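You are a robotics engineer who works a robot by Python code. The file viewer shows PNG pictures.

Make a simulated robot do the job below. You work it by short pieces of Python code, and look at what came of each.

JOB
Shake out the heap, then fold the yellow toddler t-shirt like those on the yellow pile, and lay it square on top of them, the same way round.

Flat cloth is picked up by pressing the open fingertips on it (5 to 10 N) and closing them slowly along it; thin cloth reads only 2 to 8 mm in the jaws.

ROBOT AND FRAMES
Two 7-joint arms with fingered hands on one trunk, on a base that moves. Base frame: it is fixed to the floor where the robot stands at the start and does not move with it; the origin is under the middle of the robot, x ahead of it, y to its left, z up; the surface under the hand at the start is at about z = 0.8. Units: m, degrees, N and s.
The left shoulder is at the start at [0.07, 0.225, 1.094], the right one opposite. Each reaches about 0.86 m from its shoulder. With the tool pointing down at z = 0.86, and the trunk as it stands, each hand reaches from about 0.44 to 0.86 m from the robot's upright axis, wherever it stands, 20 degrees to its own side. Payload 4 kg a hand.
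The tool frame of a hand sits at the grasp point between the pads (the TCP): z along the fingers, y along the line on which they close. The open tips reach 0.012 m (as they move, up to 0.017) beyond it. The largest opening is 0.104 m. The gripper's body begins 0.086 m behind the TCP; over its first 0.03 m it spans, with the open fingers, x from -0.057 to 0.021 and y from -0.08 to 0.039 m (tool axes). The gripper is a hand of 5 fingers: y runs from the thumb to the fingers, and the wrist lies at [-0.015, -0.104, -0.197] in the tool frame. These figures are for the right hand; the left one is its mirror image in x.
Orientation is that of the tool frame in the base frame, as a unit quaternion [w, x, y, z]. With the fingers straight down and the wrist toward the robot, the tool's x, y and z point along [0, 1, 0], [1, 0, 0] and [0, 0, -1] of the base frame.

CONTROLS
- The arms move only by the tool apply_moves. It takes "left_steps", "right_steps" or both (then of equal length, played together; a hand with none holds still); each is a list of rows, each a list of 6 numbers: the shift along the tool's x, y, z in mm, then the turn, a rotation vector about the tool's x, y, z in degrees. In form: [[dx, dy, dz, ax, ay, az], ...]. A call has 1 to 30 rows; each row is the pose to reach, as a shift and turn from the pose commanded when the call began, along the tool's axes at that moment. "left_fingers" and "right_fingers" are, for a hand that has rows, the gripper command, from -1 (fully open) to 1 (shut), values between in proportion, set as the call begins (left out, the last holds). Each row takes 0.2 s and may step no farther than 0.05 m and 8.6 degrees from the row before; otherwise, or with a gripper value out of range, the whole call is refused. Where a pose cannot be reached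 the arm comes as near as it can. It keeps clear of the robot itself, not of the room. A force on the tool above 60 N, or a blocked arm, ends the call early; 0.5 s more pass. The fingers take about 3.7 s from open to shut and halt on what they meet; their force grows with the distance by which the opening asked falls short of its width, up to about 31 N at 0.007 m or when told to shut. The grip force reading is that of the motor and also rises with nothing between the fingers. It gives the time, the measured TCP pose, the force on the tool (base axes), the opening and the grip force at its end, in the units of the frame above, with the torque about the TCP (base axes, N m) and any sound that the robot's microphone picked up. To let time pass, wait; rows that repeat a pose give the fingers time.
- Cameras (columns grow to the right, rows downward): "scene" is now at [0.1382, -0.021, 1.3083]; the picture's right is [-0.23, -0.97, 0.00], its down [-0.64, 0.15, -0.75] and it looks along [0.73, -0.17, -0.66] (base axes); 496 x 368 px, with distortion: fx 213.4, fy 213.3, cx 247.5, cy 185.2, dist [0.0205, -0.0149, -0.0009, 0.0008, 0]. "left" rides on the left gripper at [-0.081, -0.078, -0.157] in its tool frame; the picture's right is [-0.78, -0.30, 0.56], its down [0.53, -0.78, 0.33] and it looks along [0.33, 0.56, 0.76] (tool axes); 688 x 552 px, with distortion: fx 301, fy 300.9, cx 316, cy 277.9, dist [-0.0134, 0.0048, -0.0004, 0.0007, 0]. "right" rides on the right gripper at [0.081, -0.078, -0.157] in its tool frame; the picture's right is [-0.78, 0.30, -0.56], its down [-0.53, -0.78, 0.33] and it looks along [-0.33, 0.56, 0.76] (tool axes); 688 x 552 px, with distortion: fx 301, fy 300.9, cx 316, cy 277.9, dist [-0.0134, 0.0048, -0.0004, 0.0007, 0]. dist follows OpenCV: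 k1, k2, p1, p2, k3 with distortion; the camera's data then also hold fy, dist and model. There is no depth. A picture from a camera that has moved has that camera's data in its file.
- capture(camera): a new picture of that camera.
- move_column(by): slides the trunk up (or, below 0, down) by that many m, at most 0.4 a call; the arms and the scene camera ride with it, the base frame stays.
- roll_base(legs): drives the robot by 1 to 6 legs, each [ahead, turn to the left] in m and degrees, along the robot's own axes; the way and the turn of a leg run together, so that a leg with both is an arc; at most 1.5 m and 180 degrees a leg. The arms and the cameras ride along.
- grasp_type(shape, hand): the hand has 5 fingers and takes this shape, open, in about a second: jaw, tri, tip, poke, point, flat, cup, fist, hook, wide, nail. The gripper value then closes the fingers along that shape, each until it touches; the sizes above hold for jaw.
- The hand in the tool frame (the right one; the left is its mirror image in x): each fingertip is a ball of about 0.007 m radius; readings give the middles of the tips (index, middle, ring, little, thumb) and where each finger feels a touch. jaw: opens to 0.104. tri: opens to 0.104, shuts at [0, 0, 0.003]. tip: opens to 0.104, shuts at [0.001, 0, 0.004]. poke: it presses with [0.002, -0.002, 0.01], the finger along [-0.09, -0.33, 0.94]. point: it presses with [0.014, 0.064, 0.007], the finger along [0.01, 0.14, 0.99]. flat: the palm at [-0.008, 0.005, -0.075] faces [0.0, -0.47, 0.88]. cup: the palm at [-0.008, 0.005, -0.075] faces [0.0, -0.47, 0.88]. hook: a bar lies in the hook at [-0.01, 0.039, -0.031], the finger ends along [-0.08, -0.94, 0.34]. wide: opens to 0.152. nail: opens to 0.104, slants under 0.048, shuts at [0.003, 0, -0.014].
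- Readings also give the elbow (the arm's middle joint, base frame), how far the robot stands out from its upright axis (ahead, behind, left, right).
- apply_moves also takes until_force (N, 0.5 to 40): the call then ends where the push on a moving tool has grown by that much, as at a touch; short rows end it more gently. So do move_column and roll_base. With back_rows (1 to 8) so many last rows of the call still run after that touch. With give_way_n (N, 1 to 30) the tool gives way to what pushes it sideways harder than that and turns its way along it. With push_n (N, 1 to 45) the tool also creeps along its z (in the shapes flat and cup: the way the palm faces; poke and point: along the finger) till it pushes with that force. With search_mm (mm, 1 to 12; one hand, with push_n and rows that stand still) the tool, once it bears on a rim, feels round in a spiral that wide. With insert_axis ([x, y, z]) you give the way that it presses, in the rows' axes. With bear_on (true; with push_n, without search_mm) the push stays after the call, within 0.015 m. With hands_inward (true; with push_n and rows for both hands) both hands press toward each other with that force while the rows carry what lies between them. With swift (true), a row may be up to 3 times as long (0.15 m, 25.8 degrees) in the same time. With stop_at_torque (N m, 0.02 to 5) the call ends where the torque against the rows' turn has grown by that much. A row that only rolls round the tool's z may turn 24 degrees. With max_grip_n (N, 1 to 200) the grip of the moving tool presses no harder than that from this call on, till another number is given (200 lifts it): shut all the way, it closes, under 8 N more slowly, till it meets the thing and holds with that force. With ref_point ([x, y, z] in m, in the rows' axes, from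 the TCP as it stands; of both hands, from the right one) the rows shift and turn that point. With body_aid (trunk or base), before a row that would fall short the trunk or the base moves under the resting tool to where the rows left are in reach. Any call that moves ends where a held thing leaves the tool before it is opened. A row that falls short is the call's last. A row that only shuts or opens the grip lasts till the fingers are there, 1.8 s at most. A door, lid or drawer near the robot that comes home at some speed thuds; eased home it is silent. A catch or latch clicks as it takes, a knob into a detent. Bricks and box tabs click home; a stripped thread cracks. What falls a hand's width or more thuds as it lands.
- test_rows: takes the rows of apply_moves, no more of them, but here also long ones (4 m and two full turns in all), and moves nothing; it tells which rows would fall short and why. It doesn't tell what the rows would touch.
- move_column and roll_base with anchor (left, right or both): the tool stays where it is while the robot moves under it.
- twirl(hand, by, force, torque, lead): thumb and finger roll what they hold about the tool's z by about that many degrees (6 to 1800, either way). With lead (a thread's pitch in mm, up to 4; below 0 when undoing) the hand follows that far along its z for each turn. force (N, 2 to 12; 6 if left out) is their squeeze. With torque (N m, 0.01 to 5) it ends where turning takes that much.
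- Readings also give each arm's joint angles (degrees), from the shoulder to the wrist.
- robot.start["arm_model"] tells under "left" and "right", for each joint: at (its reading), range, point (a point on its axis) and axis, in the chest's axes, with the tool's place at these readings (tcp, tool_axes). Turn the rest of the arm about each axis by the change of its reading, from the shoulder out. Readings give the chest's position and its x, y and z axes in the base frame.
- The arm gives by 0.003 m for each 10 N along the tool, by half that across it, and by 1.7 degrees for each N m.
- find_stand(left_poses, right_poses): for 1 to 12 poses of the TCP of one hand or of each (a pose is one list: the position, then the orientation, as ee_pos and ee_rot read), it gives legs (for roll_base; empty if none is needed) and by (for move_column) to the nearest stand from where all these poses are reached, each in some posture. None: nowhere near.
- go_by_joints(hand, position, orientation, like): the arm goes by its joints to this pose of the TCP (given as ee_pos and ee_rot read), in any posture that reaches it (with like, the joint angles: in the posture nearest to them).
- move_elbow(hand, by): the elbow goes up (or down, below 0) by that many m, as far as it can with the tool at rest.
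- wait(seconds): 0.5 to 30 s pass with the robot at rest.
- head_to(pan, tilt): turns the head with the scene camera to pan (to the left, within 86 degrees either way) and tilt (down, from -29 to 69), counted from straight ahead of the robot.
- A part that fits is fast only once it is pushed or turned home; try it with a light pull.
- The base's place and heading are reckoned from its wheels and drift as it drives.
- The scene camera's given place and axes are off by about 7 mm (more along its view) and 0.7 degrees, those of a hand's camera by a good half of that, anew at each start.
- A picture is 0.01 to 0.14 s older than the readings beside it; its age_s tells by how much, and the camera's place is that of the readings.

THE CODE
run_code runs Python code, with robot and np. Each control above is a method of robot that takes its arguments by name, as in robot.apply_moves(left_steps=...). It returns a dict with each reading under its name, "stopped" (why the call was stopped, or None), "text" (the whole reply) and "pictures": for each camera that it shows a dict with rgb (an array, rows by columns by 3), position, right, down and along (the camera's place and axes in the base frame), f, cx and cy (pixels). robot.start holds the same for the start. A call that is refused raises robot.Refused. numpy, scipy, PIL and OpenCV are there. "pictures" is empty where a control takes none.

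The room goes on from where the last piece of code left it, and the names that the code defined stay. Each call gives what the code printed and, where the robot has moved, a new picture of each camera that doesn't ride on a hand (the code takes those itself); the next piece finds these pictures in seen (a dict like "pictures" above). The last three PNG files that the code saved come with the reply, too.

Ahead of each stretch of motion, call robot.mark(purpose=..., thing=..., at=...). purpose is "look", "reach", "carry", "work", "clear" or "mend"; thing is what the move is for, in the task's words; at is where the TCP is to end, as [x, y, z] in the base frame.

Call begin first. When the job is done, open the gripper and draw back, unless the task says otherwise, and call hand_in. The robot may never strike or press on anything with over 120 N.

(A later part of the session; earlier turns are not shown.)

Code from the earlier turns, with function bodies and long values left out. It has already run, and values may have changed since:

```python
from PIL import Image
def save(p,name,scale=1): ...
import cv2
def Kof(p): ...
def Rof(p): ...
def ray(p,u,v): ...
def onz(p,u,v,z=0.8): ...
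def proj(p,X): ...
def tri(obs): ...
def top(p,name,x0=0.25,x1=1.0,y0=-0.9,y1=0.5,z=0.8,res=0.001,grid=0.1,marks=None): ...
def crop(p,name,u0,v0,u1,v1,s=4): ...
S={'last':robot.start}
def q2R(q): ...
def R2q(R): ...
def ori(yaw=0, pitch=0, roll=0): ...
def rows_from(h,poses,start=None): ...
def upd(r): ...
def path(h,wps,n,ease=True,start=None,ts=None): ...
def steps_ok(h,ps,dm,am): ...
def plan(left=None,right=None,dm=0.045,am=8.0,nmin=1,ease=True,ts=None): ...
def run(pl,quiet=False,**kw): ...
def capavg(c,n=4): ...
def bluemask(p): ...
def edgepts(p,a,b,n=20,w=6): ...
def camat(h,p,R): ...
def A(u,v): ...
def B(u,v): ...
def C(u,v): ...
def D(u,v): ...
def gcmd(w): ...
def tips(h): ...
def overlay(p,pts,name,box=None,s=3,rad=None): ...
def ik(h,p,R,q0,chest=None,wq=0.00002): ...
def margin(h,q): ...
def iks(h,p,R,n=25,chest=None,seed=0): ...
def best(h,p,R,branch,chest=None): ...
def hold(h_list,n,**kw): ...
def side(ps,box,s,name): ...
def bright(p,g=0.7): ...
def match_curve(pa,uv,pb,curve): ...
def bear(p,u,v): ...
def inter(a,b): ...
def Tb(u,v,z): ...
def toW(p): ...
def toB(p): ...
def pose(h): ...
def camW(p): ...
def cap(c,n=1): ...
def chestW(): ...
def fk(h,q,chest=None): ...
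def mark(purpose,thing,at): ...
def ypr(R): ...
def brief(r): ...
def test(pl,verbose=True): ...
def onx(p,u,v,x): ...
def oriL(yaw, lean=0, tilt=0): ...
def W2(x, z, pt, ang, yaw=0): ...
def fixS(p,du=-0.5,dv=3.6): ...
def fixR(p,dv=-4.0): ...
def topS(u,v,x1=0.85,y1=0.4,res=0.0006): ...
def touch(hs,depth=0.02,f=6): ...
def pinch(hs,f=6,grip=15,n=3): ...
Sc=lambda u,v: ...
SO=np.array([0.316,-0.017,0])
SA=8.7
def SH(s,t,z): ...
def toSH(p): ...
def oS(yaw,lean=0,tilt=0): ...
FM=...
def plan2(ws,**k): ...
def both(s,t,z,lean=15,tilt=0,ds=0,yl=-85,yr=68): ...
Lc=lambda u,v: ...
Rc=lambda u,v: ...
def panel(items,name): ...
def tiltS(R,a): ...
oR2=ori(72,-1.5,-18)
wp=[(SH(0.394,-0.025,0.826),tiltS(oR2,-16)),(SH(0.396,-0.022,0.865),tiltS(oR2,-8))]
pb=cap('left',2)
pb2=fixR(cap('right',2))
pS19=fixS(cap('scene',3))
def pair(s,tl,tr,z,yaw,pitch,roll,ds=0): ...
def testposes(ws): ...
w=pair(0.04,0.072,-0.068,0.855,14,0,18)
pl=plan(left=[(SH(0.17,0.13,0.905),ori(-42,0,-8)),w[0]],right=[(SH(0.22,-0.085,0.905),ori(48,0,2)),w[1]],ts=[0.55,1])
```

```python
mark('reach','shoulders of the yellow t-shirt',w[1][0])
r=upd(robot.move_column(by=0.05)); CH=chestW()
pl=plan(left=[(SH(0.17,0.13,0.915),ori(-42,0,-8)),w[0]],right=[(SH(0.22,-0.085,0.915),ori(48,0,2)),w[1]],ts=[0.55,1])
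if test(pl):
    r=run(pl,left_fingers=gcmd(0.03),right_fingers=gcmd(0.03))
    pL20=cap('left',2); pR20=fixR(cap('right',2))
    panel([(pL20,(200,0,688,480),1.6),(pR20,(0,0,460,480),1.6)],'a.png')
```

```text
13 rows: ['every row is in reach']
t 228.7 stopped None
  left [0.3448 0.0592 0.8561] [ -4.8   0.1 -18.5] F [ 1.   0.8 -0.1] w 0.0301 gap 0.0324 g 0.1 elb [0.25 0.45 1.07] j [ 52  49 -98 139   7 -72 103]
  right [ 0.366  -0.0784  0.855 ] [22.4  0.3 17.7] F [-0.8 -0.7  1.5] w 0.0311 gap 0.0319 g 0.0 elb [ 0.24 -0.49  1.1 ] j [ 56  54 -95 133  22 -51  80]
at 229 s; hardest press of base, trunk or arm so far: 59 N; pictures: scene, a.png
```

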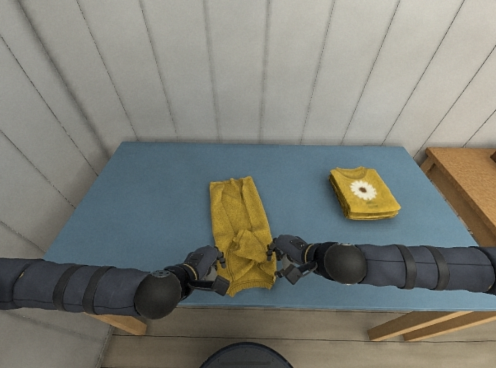

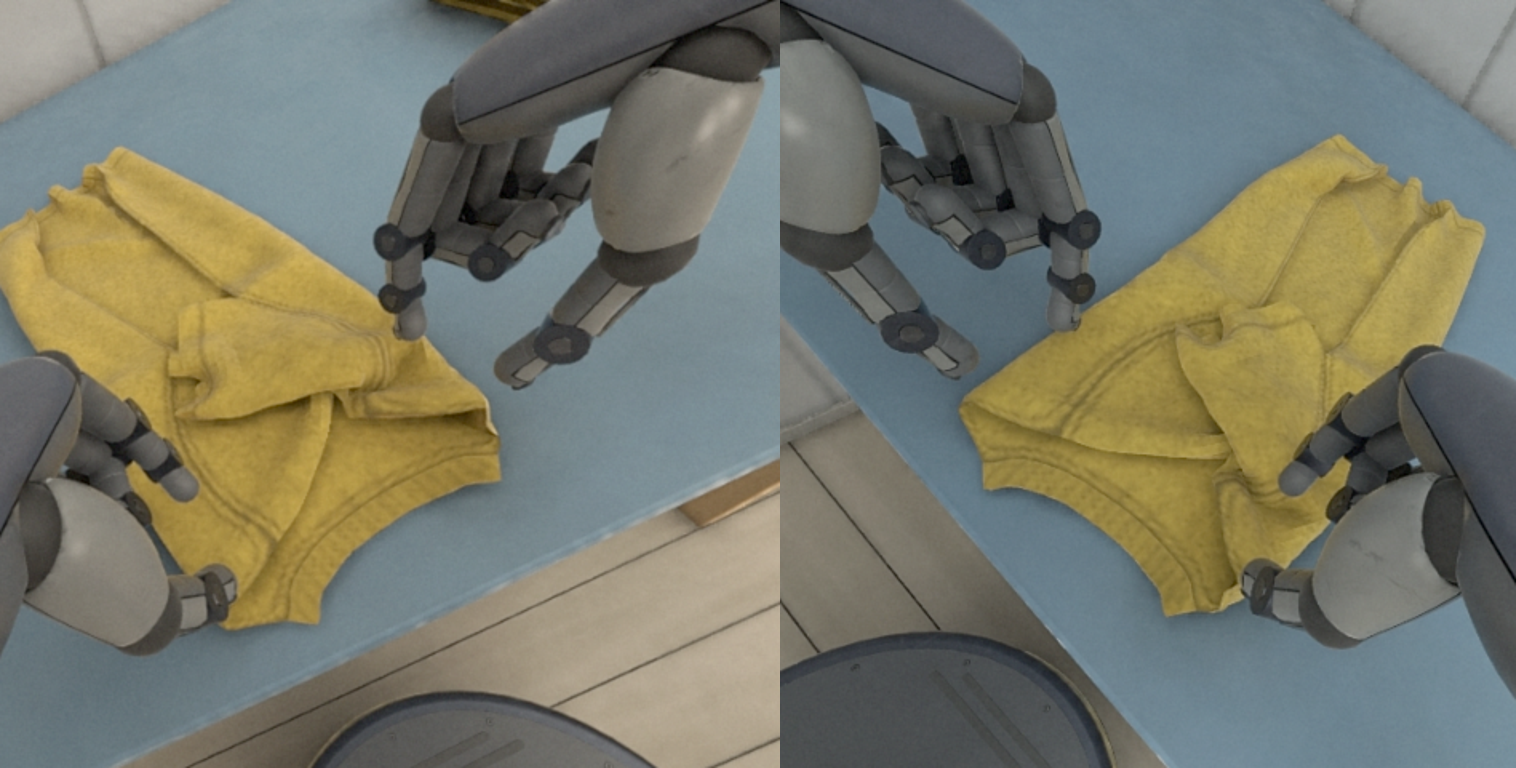

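```python
def topSH(p,name,s0=-0.03,s1=0.2,t0=-0.12,t1=0.12,z=0.808,res=0.0003,grid=0.02,marks=[]):
    ss=np.arange(s1,s0,-res); ts=np.arange(t1,t0,-res); T,S_=np.meshgrid(ts,ss); a=np.radians(SA)
    X=np.stack([SO[0]+S_*np.cos(a)-T*np.sin(a),SO[1]+S_*np.sin(a)+T*np.cos(a),np.full(T.shape,z)],-1)
    uv=proj(p,X.reshape(-1,3)).astype(np.float32)
    im=cv2.remap(np.ascontiguousarray(bright(p)['rgb']),uv[:,0].reshape(T.shape),uv[:,1].reshape(T.shape),cv2.INTER_CUBIC); ov=im.copy()
    for s in np.arange(np.ceil(s0/grid)*grid,s1,grid): r_=int(round((s1-s)/res)); cv2.line(ov,(0,r_),(im.shape[1],r_),(255,255,255),1); cv2.putText(im,'%.2f'%s,(2,r_-2),0,0.4,(255,0,0),1)
    for t in np.arange(np.ceil(t0/grid)*grid,t1,grid): c=int(round((t1-t)/res)); cv2.line(ov,(c,0),(c,im.shape[0]),(255,255,255),1); cv2.putText(im,'%.2f'%t,(c+2,12),0,0.4,(255,0,0),1)
    im=cv2.addWeighted(im,0.75,ov,0.25,0)
    for m in marks: cv2.circle(im,(int((t1-m[1])/res),int((s1-m[0])/res)),4,(255,0,0),1)
    if name: Image.fromarray(im).save(name)
    return im
Image.fromarray(np.hstack([topSH(pL20,None),topSH(pR20,None)])).save('a.png')
Lc=lambda u,v:(200+u/1.6-0.2,v/1.6-0.2); Rc=lambda u,v:((u-780)/1.6-0.2,v/1.6-0.2)
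for nm,a,b in [('collarL',(320,624),(984,489)),('collarR',(500,480),(1166,616)),('seamL',(277,540),(1060,433)),('seamR',(332,394),(1233,460)),('Rcorner',(488,402),(1243,590)),('hemR',(122,147),(1484,223))]:
    X,e=tri([(pL20,*Lc(*a)),(pR20,*Rc(*b))]); print(nm,toSH(X).round(3),np.round(e,4))
pS20=fixS(cap('scene',4)); topSH(pS20,'b.png',0.2,0.47,res=0.0004)
```

```text
collarL [-0.005  0.048  0.801] [0.0004 0.0004]
collarR [-0.004 -0.052  0.812] [0.0002 0.0002]
seamL [0.033 0.041 0.81 ] [0.0002 0.0002]
seamR [ 0.079 -0.031  0.809] [0.0014 0.0014]
Rcorner [ 0.022 -0.072  0.821] [0.001 0.001]
hemR [ 0.407 -0.068  0.823] [0.0031 0.0031]
at 229 s; hardest press of base, trunk or arm so far: 59 N; pictures: a.png, b.png
```

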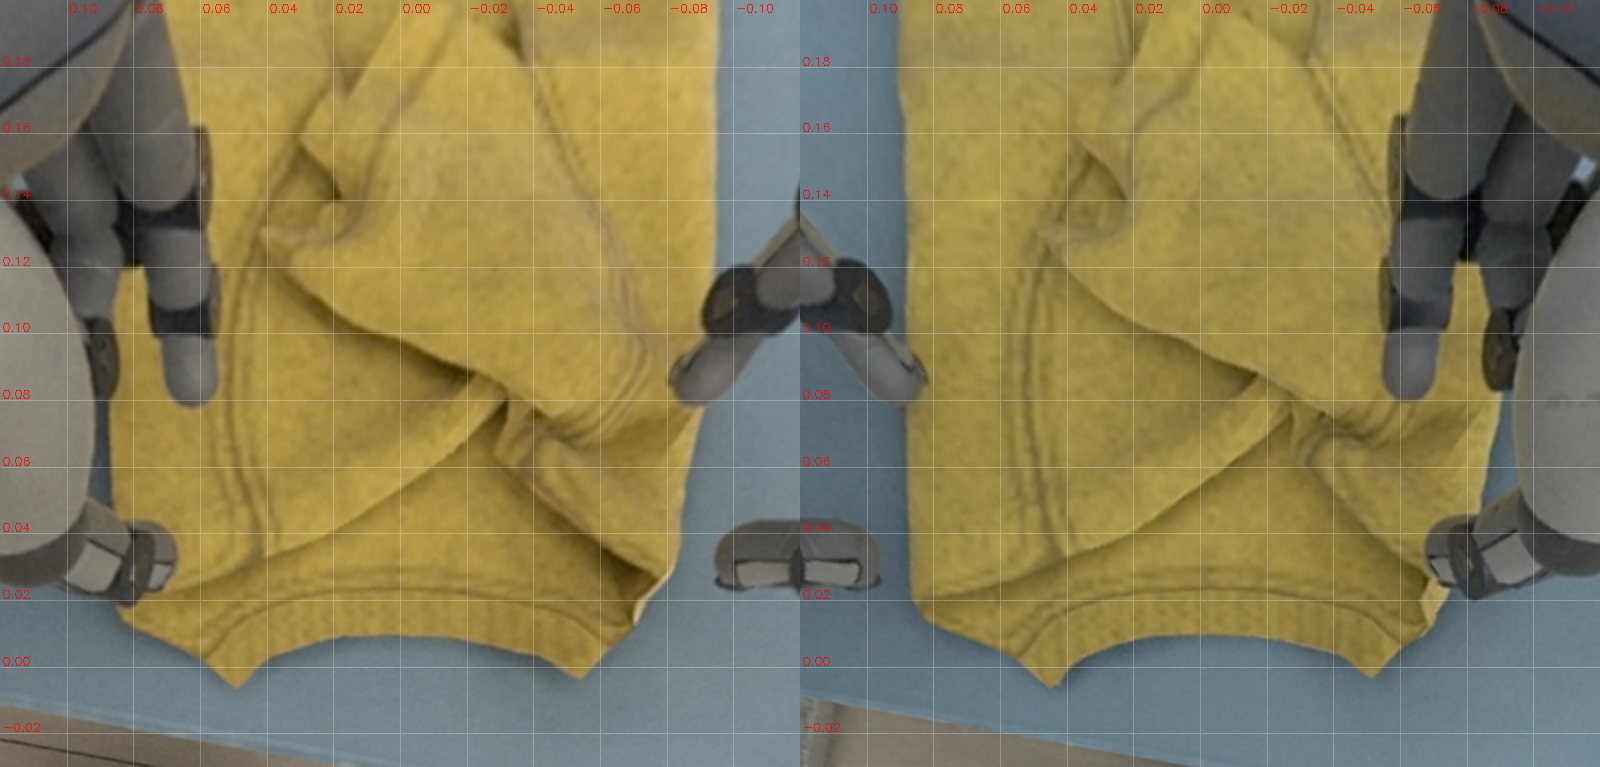

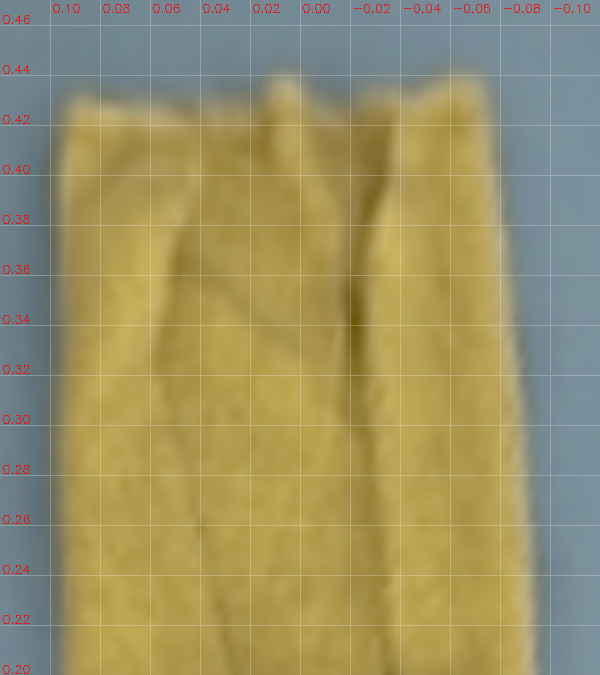

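```python
ws=[pair(0.032,0.067,-0.060,0.84,12,0,21),pair(0.032,0.067,-0.060,0.828,12,0,21)]
pl=plan2(ws,dm=0.012)
w3=pair(0.032,0.067,-0.060,0.808,12,0,21)
if test({h:pl[h]+[w3[i]] for i,h in enumerate(('left','right'))}):
    mark('reach','shoulders of the yellow t-shirt',w3[1][0])
    r=run(pl,left_fingers=gcmd(0.034),right_fingers=gcmd(0.034),quiet=True)
    r=touch(['left','right'],0.018); brief(r)
    pa=cap('left'); pa2=cap('right')
    panel([(pa,(250,150,620,450),2),(pa2,(20,150,390,450),2)],'a.png')
    for h in('left','right'): print(toSH(tips(h)[0]).round(3),toSH(tips(h)[4]).round(3))
```

```text
4 rows: ['every row is in reach']
t 231.4 stopped stopped in row 4 (left hand): the force on the tool changed by as much as was asked; the commanded pose now lies on the row's line, as far along as the tool got
  left [0.3373 0.054  0.8143] [ -3.7   0.4 -20.6] F [1.6 2.2 3.3] w 0.0339 gap 0.0351 g 0.1 elb [0.24 0.45 1.05] j [  46   48 -100  134   -2  -67  108]
  right [ 0.3578 -0.0711  0.8148] [20.9  0.3 21.2] F [-0.6  0.9  3.2] w 0.0343 gap 0.0344 g 0.0 elb [ 0.23 -0.48  1.08] j [ 49  53 -96 128  14 -46  84]
  * stopped in row 4 (left hand): the force on the tool changed by as much as was asked; the commanded pose now lies on the row's line, as far along as the tool got
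[0.055 0.061 0.811] [0.007 0.071 0.812]
[ 0.056 -0.053  0.811] [ 0.009 -0.065  0.812]
at 231 s; hardest press of base, trunk or arm so far: 59 N; pictures: scene, a.png
```

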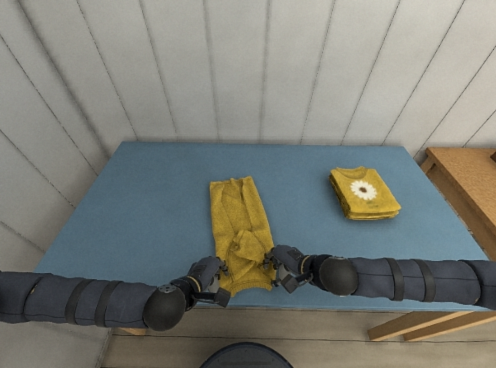

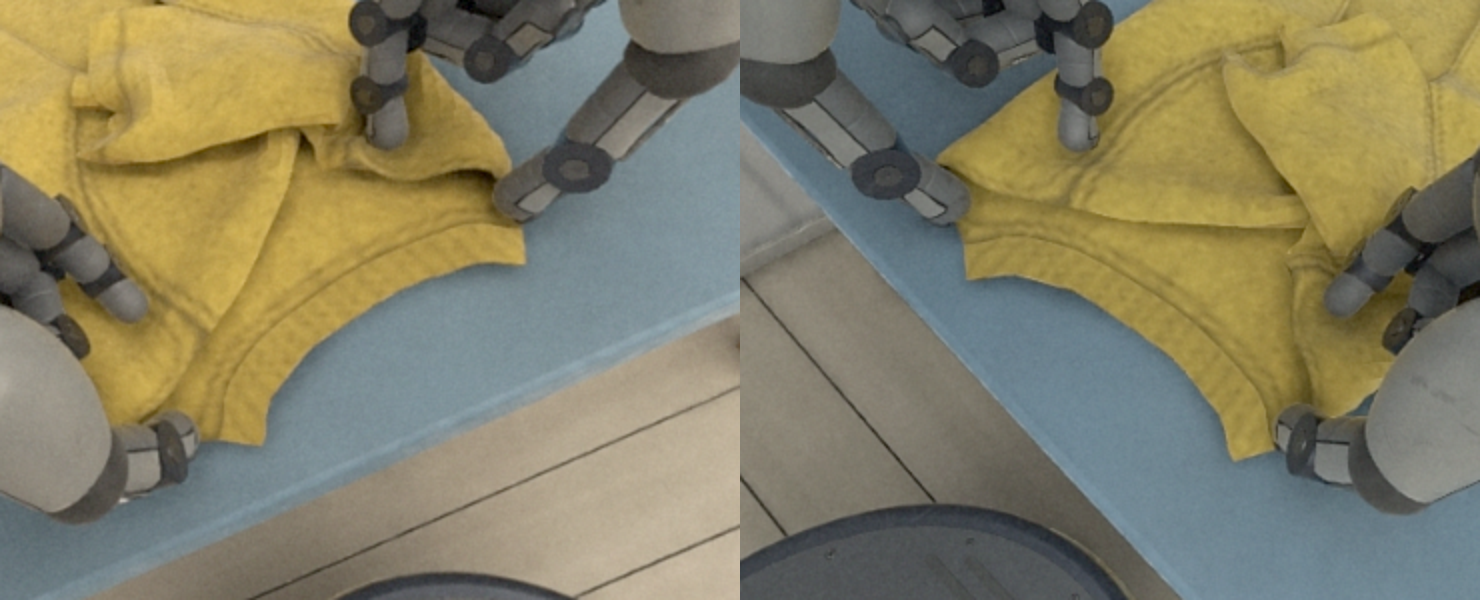

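```python
r=pinch(['left','right'],f=6,grip=18); brief(r)
pa=cap('left'); pa2=cap('right')
panel([(pa,(250,150,620,450),2),(pa2,(20,150,390,450),2)],'a.png')
for h in('left','right'): print(toSH(tips(h)[0]).round(3),toSH(tips(h)[4]).round(3))
pS21=fixS(cap('scene',4)); topSH(pS21,'b.png',0.1,0.47,res=0.0005)
```

```text
t 234.6 stopped None
  left [0.3374 0.0537 0.8142] [ -3.7   0.3 -20.7] F [1.2 0.4 5.4] w 0.0 gap 0.0078 g 17.3 elb [0.24 0.45 1.05] j [  46   48 -100  133   -2  -67  108]
  right [ 0.3567 -0.0696  0.8143] [21.   0.2 21.3] F [-1.5  2.3  5.9] w 0.0003 gap 0.0083 g 17.7 elb [ 0.23 -0.48  1.08] j [ 49  52 -96 128  14 -45  84]
[0.038 0.063 0.81 ] [0.025 0.065 0.811]
[ 0.042 -0.054  0.811] [ 0.027 -0.058  0.811]
at 235 s; hardest press of base, trunk or arm so far: 59 N; pictures: scene, a.png, b.png
```

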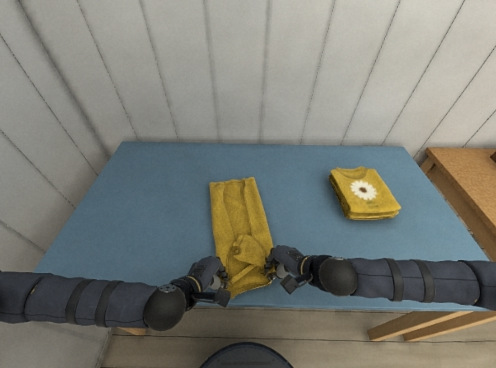

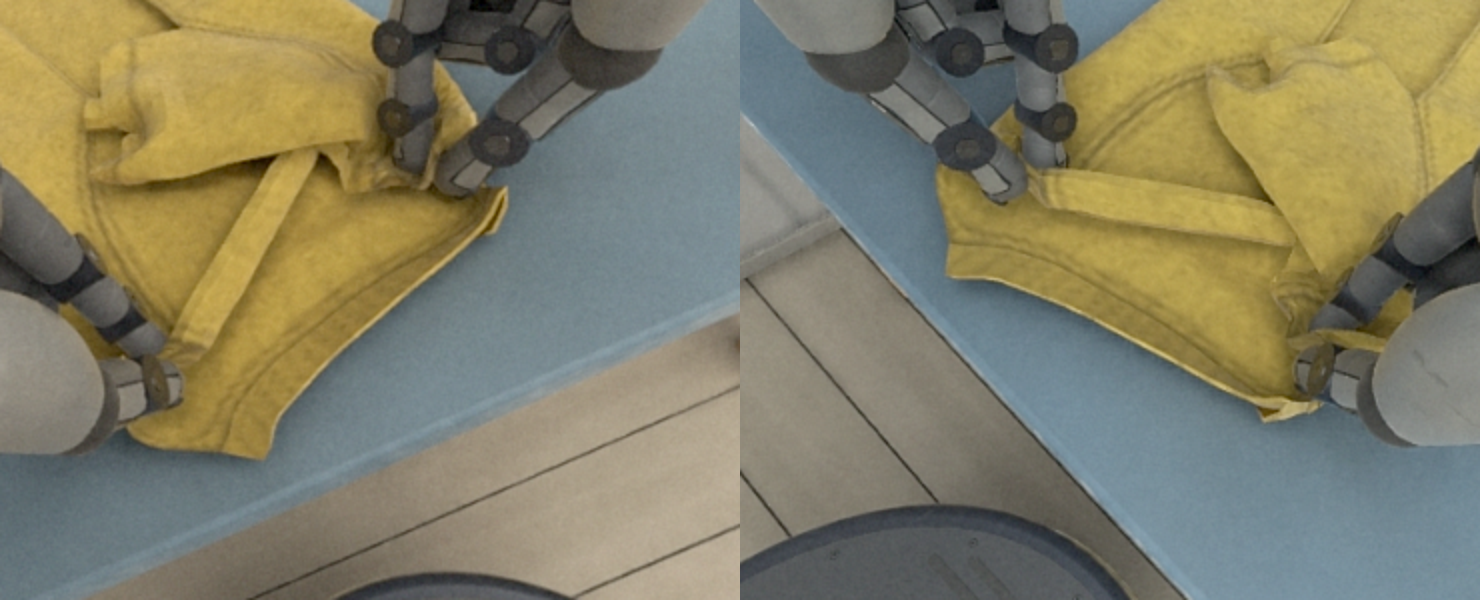

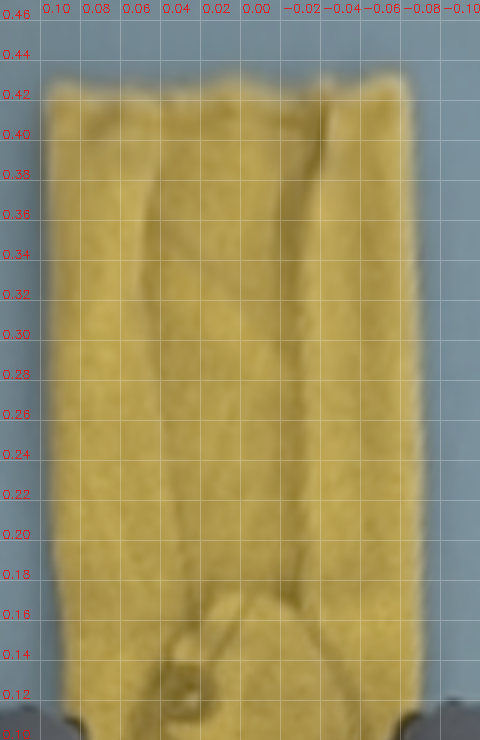

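```python
mark('mend','shoulders of the yellow t-shirt',pair(0.022,0.066,-0.058,0.835,12,5,21)[1][0])
ws=[pair(0.032,0.066,-0.058,0.819,12,1,21)]
r=run(plan2(ws,nmin=3),left_fingers=gcmd(0.02),right_fingers=gcmd(0.02),quiet=True)
ws=[pair(0.026,0.066,-0.058,0.838,12,5,21)]
pl=plan2(ws,dm=0.008)
if test(pl):
    r=run(pl,left_fingers=gcmd(0.036),right_fingers=gcmd(0.036))
    pL22=cap('left',2); pR22=fixR(cap('right',2))
    panel([(pL22,(250,150,620,450),2),(pR22,(20,150,390,450),2)],'a.png')
    mk=[toSH(tips(h)[i]) for h in('left','right') for i in(0,4)]
    Image.fromarray(np.hstack([topSH(pL22,None,-0.05,0.13,marks=mk),topSH(pR22,None,-0.05,0.13,marks=mk)])).save('b.png')
```

```text
4 rows: ['every row is in reach']
t 237.0 stopped None
  left [0.3314 0.0517 0.8384] [ -3.7   5.  -20.8] F [ 0.6  0.6 -1. ] w 0.0357 gap 0.0369 g 0.2 elb [0.23 0.45 1.05] j [  44   48 -100  138   -9  -71  107]
  right [ 0.3498 -0.0702  0.8381] [20.4  5.2 21.2] F [-0.9  0.5 -0.7] w 0.0364 gap 0.0374 g 0.0 elb [ 0.21 -0.49  1.08] j [ 46  55 -93 133   6 -47  87]
at 237 s; hardest press of base, trunk or arm so far: 59 N; pictures: scene, a.png, b.png
```

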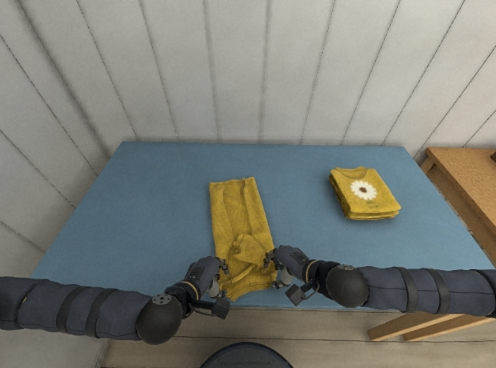

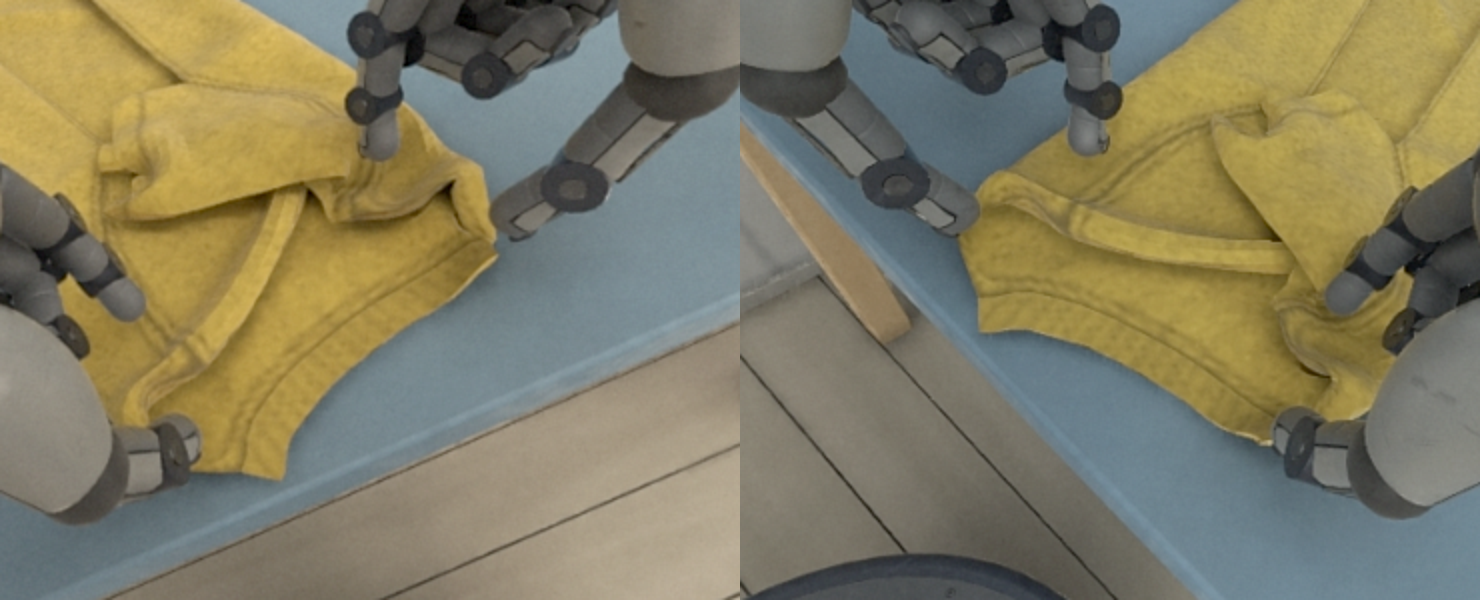

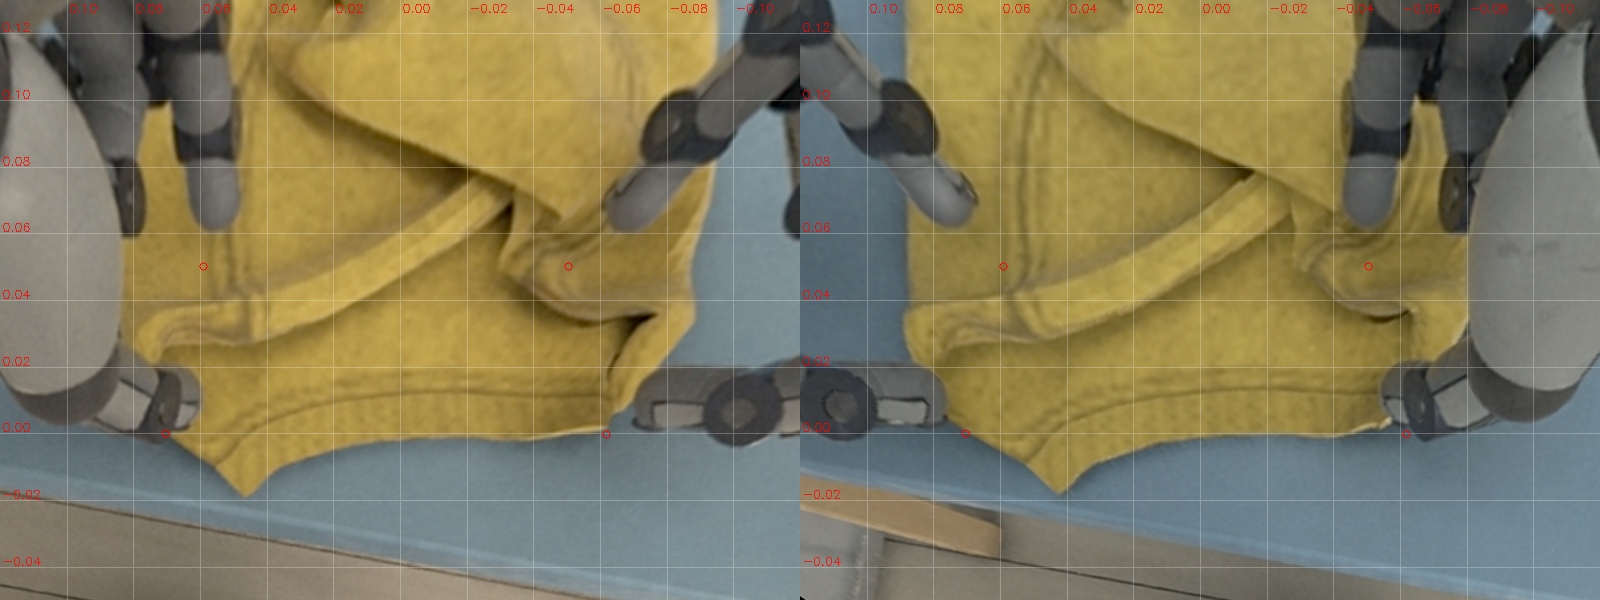

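```python
def pair2(sl,tl,sr,tr,z,yaw,pitch,roll): return (SH(sl,tl,z),ori(SA-yaw,pitch,-roll)),(SH(sr,tr,z),ori(SA+yaw,pitch,roll))
ws=[pair2(0.026,0.062,0.019,-0.057,0.826,12,6,21)]
pl=plan2(ws,dm=0.008)
w3=pair2(0.026,0.062,0.019,-0.057,0.806,12,6,21)
if test({h:pl[h]+[w3[i]] for i,h in enumerate(('left','right'))}):
    r=run(pl,quiet=True)
    r=touch(['left','right'],0.018)
    r=hold(['left','right'],3,push_n=8); brief(r)
    for h in('left','right'): print(toSH(tips(h)[0]).round(4),toSH(tips(h)[4]).round(4),S['last'].get(h+'_touch'))
    pa=cap('left'); pa2=cap('right')
    panel([(pa,(250,150,620,450),2),(pa2,(20,150,390,450),2)],'a.png')
    r=pinch(['left','right'],f=8,grip=18); brief(r)
    pa=cap('left'); pa2=cap('right')
    panel([(pa,(250,150,620,450),2),(pa2,(20,150,390,450),2)],'b.png')
    for h in('left','right'): print(toSH(tips(h)[0]).round(3),toSH(tips(h)[4]).round(3))
```

```text
3 rows: ['every row is in reach']
t 240.1 stopped None
  left [0.3323 0.0478 0.8151] [ -3.2   5.9 -21.3] F [0.8 2.6 6.3] w 0.0353 gap 0.0352 g 0.0 elb [0.23 0.45 1.04] j [  42   47 -102  134  -13  -69  110]
  right [ 0.3434 -0.0696  0.8157] [21.   5.8 21. ] F [-0.5 -3.5  7.7] w 0.0347 gap 0.0374 g 0.1 elb [ 0.21 -0.49  1.06] j [ 42  54 -93 130   1 -45  88]
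  * right_touch: [-, -, -, -, [-0.0058, -0.0284, 0.0121]]
[0.0504 0.055  0.8139] [0.002  0.0653 0.8091] None
[ 0.0436 -0.0489  0.8157] [-0.0065 -0.0607  0.81  ] [None, None, None, None, [-0.0058, -0.0284, 0.0121]]
t 243.0 stopped None
  left [0.3336 0.0455 0.8134] [ -3.1   6.4 -21.3] F [2.3 2.1 7.4] w 0.0 gap 0.0103 g 18.0 elb [0.23 0.44 1.03] j [  42   46 -102  133  -14  -69  110]
  right [ 0.3434 -0.0683  0.8143] [21.   6.1 21.1] F [-1.2 -1.7  8.3] w 0.0 gap 0.0105 g 17.9 elb [ 0.21 -0.49  1.06] j [ 42  54 -93 130   0 -45  88]
  * right_touch: [-, -, -, -, [-0.0056, -0.0122, 0.0117]]
[0.031 0.055 0.81 ] [0.017 0.058 0.811]
[ 0.024 -0.05   0.811] [ 0.009 -0.054  0.81 ]
at 243 s; hardest press of base, trunk or arm so far: 59 N; pictures: scene, a.png, b.png
```

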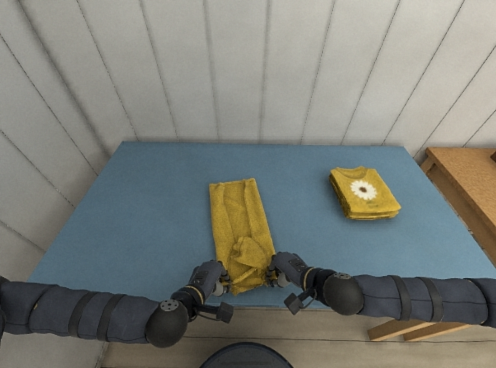

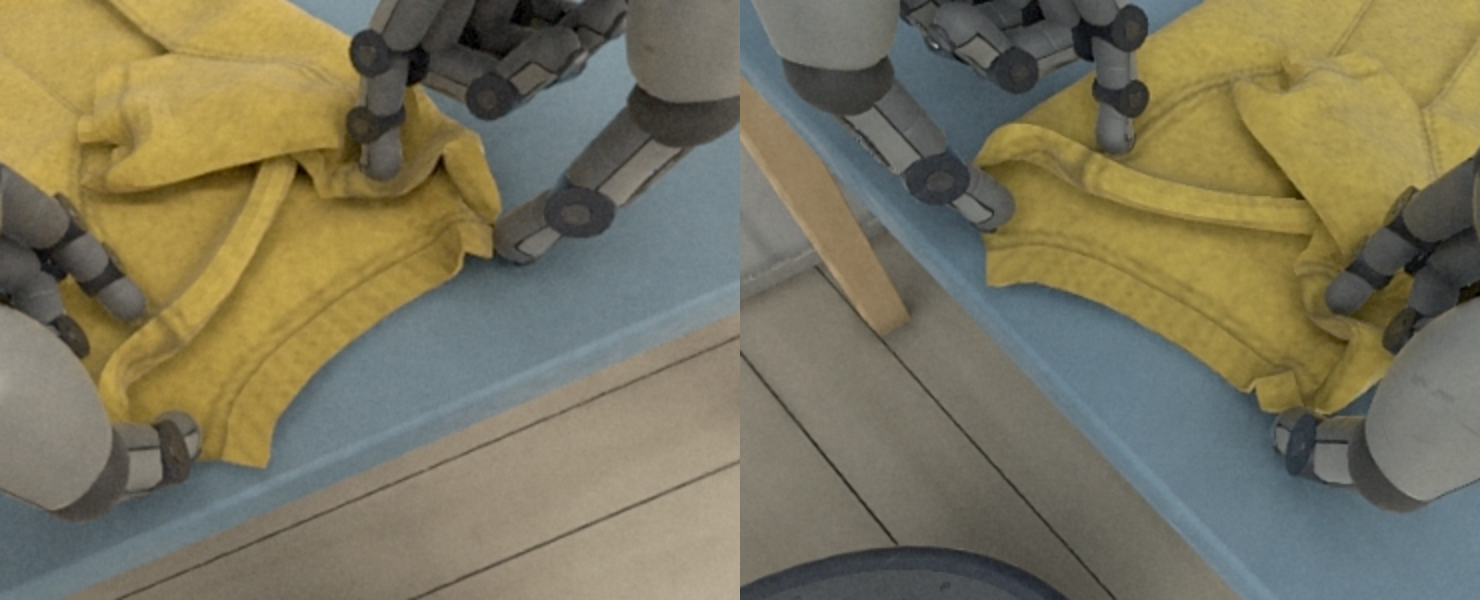

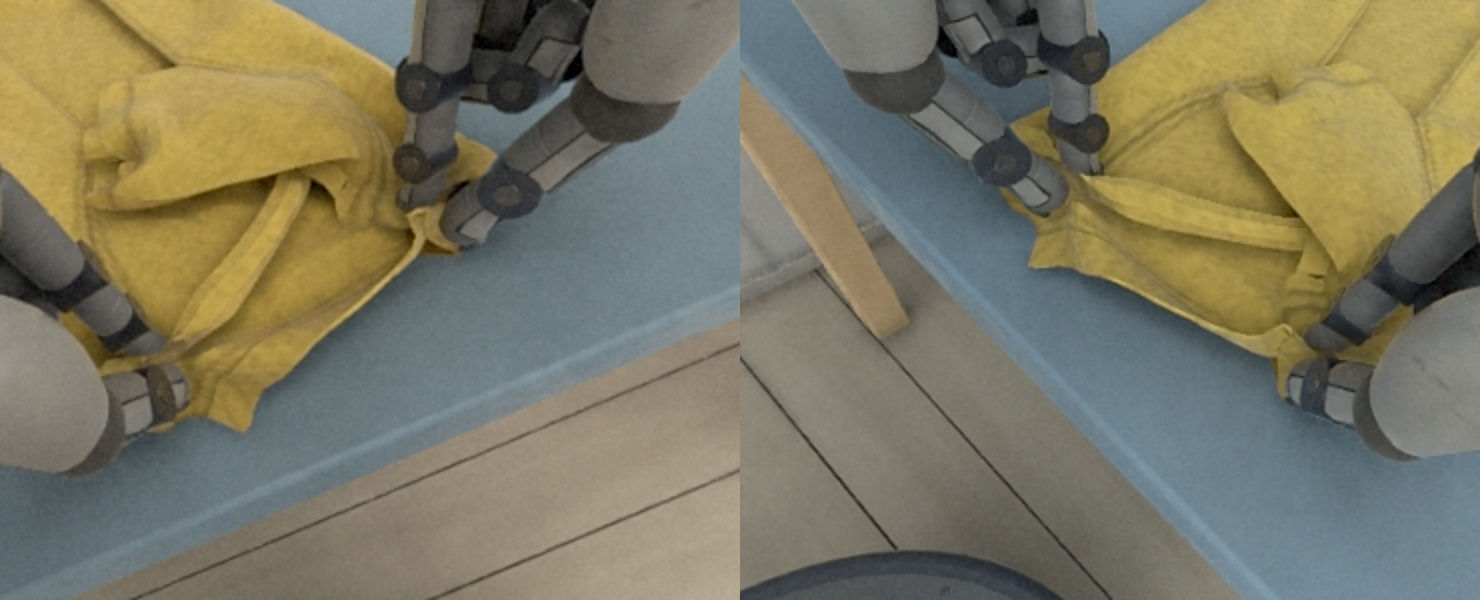

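```python
pS23=fixS(cap('scene',4)); topSH(pS23,'b.png',0.1,0.47,res=0.0005)
sL,tL_,_=toSH(pose('left')[0]); sR,tR_,_=toSH(pose('right')[0]); print(sL,tL_,sR,tR_)
ws=[pair2(sL+0.004,0.059,sR+0.004,-0.054,0.835,12,6,21),pair2(sL+0.022,0.060,sR+0.022,-0.055,0.885,12,5,21)]
pl=plan2(ws,dm=0.018)
if test(pl):
    mark('work','fold the yellow t-shirt in half',SH(0.365,-0.05,0.835))
    r=run(pl)
    pa=cap('left'); pa2=cap('right')
    panel([(pa,(250,150,688,552),1.7),(pa2,(0,150,420,552),1.7)],'a.png')
```

```text
0.026867037484680105 0.059085986261214044 0.019378365068609345 -0.05482981503713433
6 rows: ['every row is in reach']
t 244.7 stopped None
  left [0.3552 0.0504 0.8816] [ -3.3   4.8 -20.6] F [ 1.2  0.4 -1.5] w 0.0 gap 0.0113 g 18.4 elb [0.25 0.45 1.07] j [ 51  48 -96 142   3 -75 105]
  right [ 0.3656 -0.0657  0.8813] [20.3  4.9 21. ] F [-1.8 -0.7  0.3] w 0.0 gap 0.0116 g 8.3 elb [ 0.23 -0.49  1.09] j [ 52  55 -90 137  17 -52  83]
at 245 s; hardest press of base, trunk or arm so far: 59 N; pictures: scene, b.png, a.png
```

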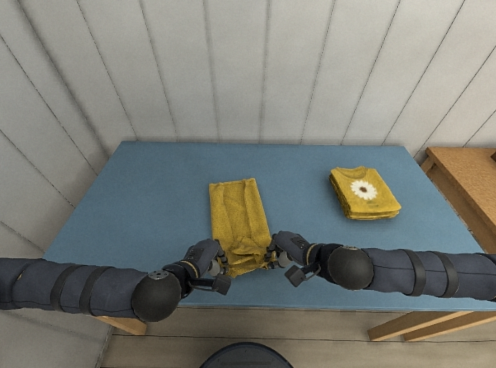

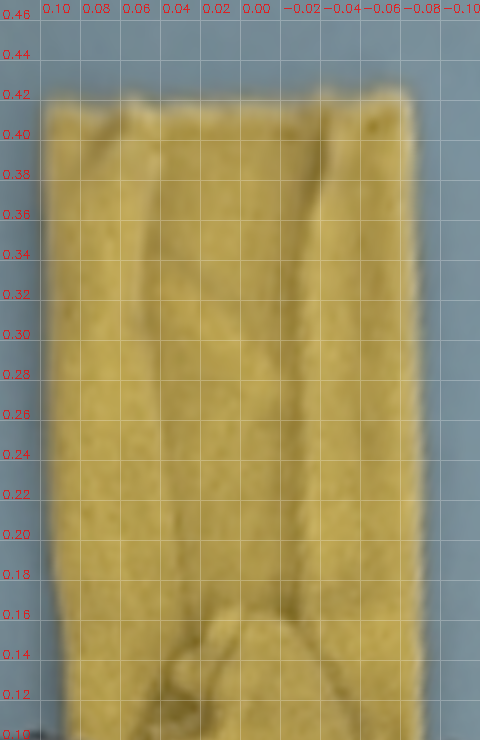

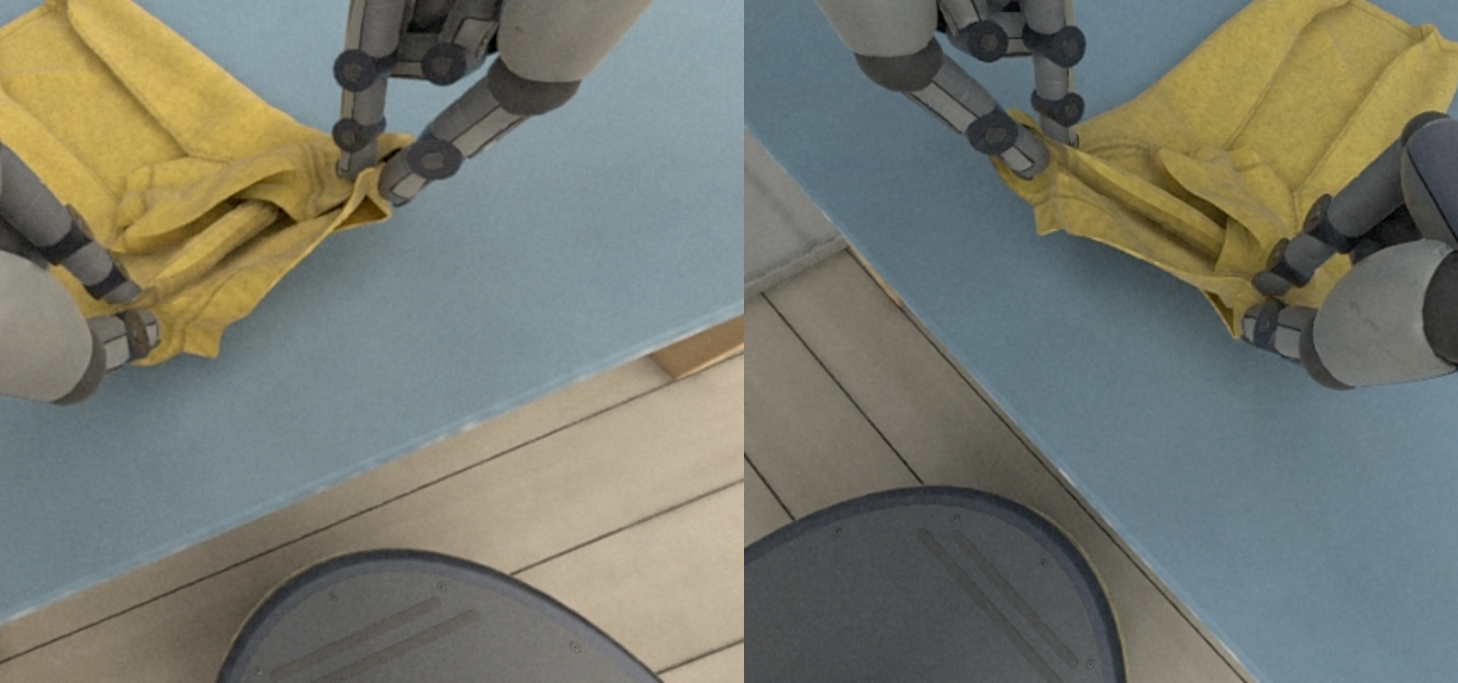

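```python
c=0.203; a=0.175; b=0.152
ws=[]
for th in np.radians([48,68,90,112,132,152,166]):
    f=(th-np.radians(25))/np.radians(141); s=c-a*np.cos(th); dt=0.006*f
    ws.append(pair2(s,0.060+dt,s-0.007+0.014*f,-0.055+dt,0.818+b*np.sin(th),12,5-9*f,21))
pl=plan2(ws,dm=0.024)
fin=pair2(0.372,0.066,0.379,-0.049,0.83,12,-4,21)
if test({h:pl[h]+[fin[i]] for i,h in enumerate(('left','right'))}):
    r=run(pl)
    pL24=cap('left'); pR24=fixR(cap('right')); pS24=fixS(cap('scene',4))
    panel([(pL24,(200,100,688,552),1.6),(pR24,(0,100,460,552),1.6)],'a.png'); topSH(pS24,'b.png',0.12,0.47,z=0.82,res=0.0004)
```

```text
23 rows: ['every row is in reach']
t 249.8 stopped None
  left [0.6748 0.1042 0.8535] [ -3.2  -3.7 -21.2] F [0.6 1.7 1. ] w 0.0 gap 0.0106 g 18.5 elb [0.34 0.37 1.11] j [ 69  31 -86  70  66 -39  49]
  right [ 0.6987 -0.0072  0.8548] [20.8 -3.8 21. ] F [-0.7 -0.6  0.2] w 0.0 gap 0.0114 g 8.0 elb [ 0.38 -0.27  1.1 ] j [ 69  10 -80  43  86 -43  13]
at 250 s; hardest press of base, trunk or arm so far: 59 N; pictures: scene, a.png, b.png
```

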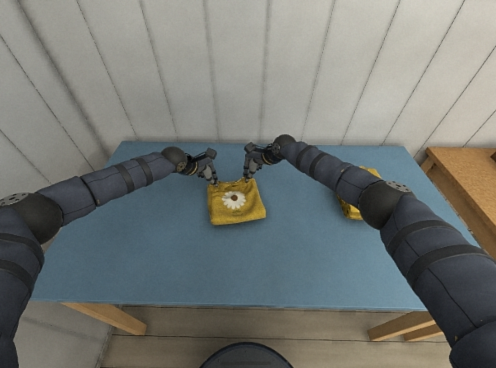

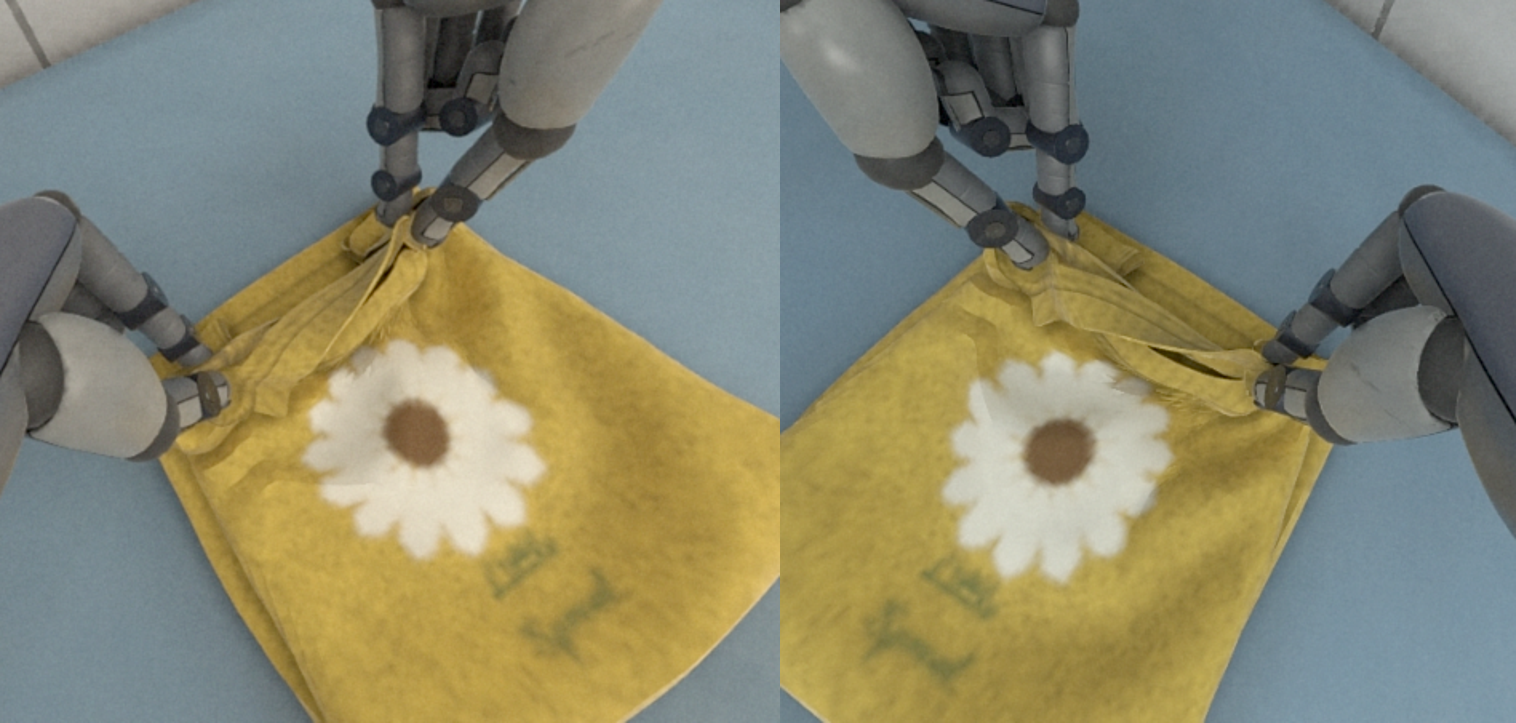

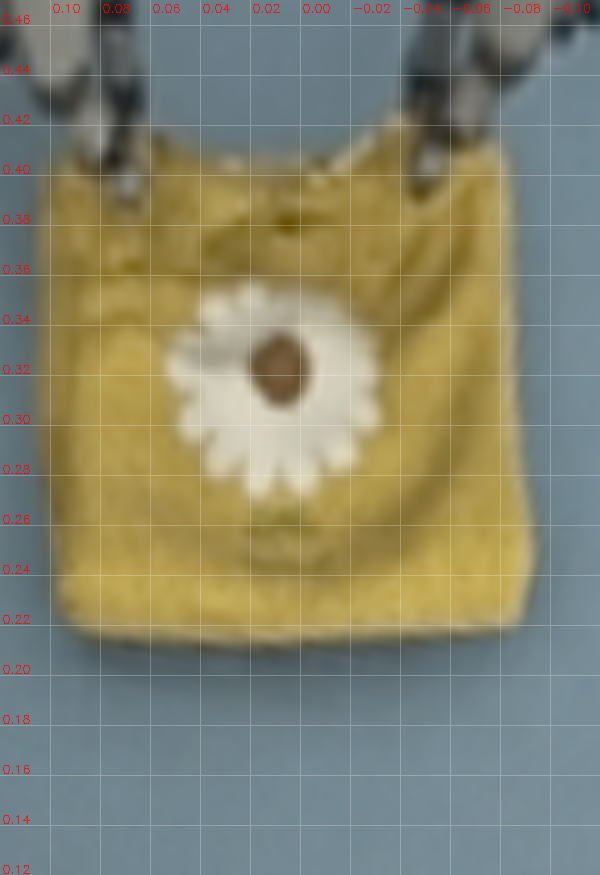

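```python
Lc=lambda u,v:(200+u/1.6-0.2,100+v/1.6-0.2); Rc=lambda u,v:((u-780)/1.6-0.2,100+v/1.6-0.2)
for nm,a,b in [('daisy',(416,432),(1057,452)),('text2',(602,573),(962,678)),('hem flapR',(352,250),None),('collar tip L',(285,415),(1037,325))]:
    if b: X,e=tri([(pL24,*Lc(*a)),(pR24,*Rc(*b))]); print(nm,toSH(X).round(3),np.round(e,4))
print('hem',[toSH(onz(pL24,*Lc(*q),0.805)).round(3) for q in[(205,322),(280,265),(350,222)]],[toSH(onz(pR24,*Rc(*q),0.805)).round(3) for q in[(1110,228),(1200,285),(1280,335)]])
print('fold',[toSH(onz(pL24,*Lc(*q),0.815)).round(3) for q in[(630,720),(700,660),(778,578)]])
print('L lower edge',[toSH(onz(pL24,*Lc(*q),0.806)).round(3) for q in[(165,470),(230,590),(310,720)]],'upper',[toSH(onz(pL24,*Lc(*q),0.825)).round(3) for q in[(195,480),(260,595),(325,720)]])
print('R lower edge',[toSH(onz(pR24,*Rc(*q),0.806)).round(3) for q in[(1330,450),(1280,560),(1205,720)]],'upper',[toSH(onz(pR24,*Rc(*q),0.825)).round(3) for q in[(1307,440),(1280,540)]])
Image.fromarray(np.hstack([topSH(pL24,None,0.18,0.45,z=0.82),topSH(pR24,None,0.18,0.45,z=0.82)])).save('b.png')
```

```text
daisy [0.311 0.005 0.83 ] [0.0004 0.0004]
text2 [ 0.244 -0.016  0.819] [0.0013 0.0013]
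collar tip L [0.343 0.043 0.837] [0.0003 0.0003]
hem [array([0.411, 0.046, 0.805]), array([ 0.415, -0.004,  0.805]), array([ 0.414, -0.049,  0.805])] [array([0.411, 0.067, 0.805]), array([0.412, 0.009, 0.805]), array([ 0.413, -0.04 ,  0.805])]
fold [array([0.213, 0.008, 0.815]), array([ 0.215, -0.022,  0.815]), array([ 0.218, -0.059,  0.815])]
L lower edge [array([0.358, 0.1  , 0.806]), array([0.304, 0.099, 0.806]), array([0.256, 0.096, 0.806])] upper [array([0.343, 0.088, 0.825]), array([0.297, 0.087, 0.825]), array([0.258, 0.089, 0.825])]
R lower edge [array([ 0.377, -0.09 ,  0.806]), array([ 0.326, -0.093,  0.806]), array([ 0.268, -0.095,  0.806])] upper [array([ 0.369, -0.076,  0.825]), array([ 0.33 , -0.085,  0.825])]
at 250 s; hardest press of base, trunk or arm so far: 59 N; pictures: b.png
```

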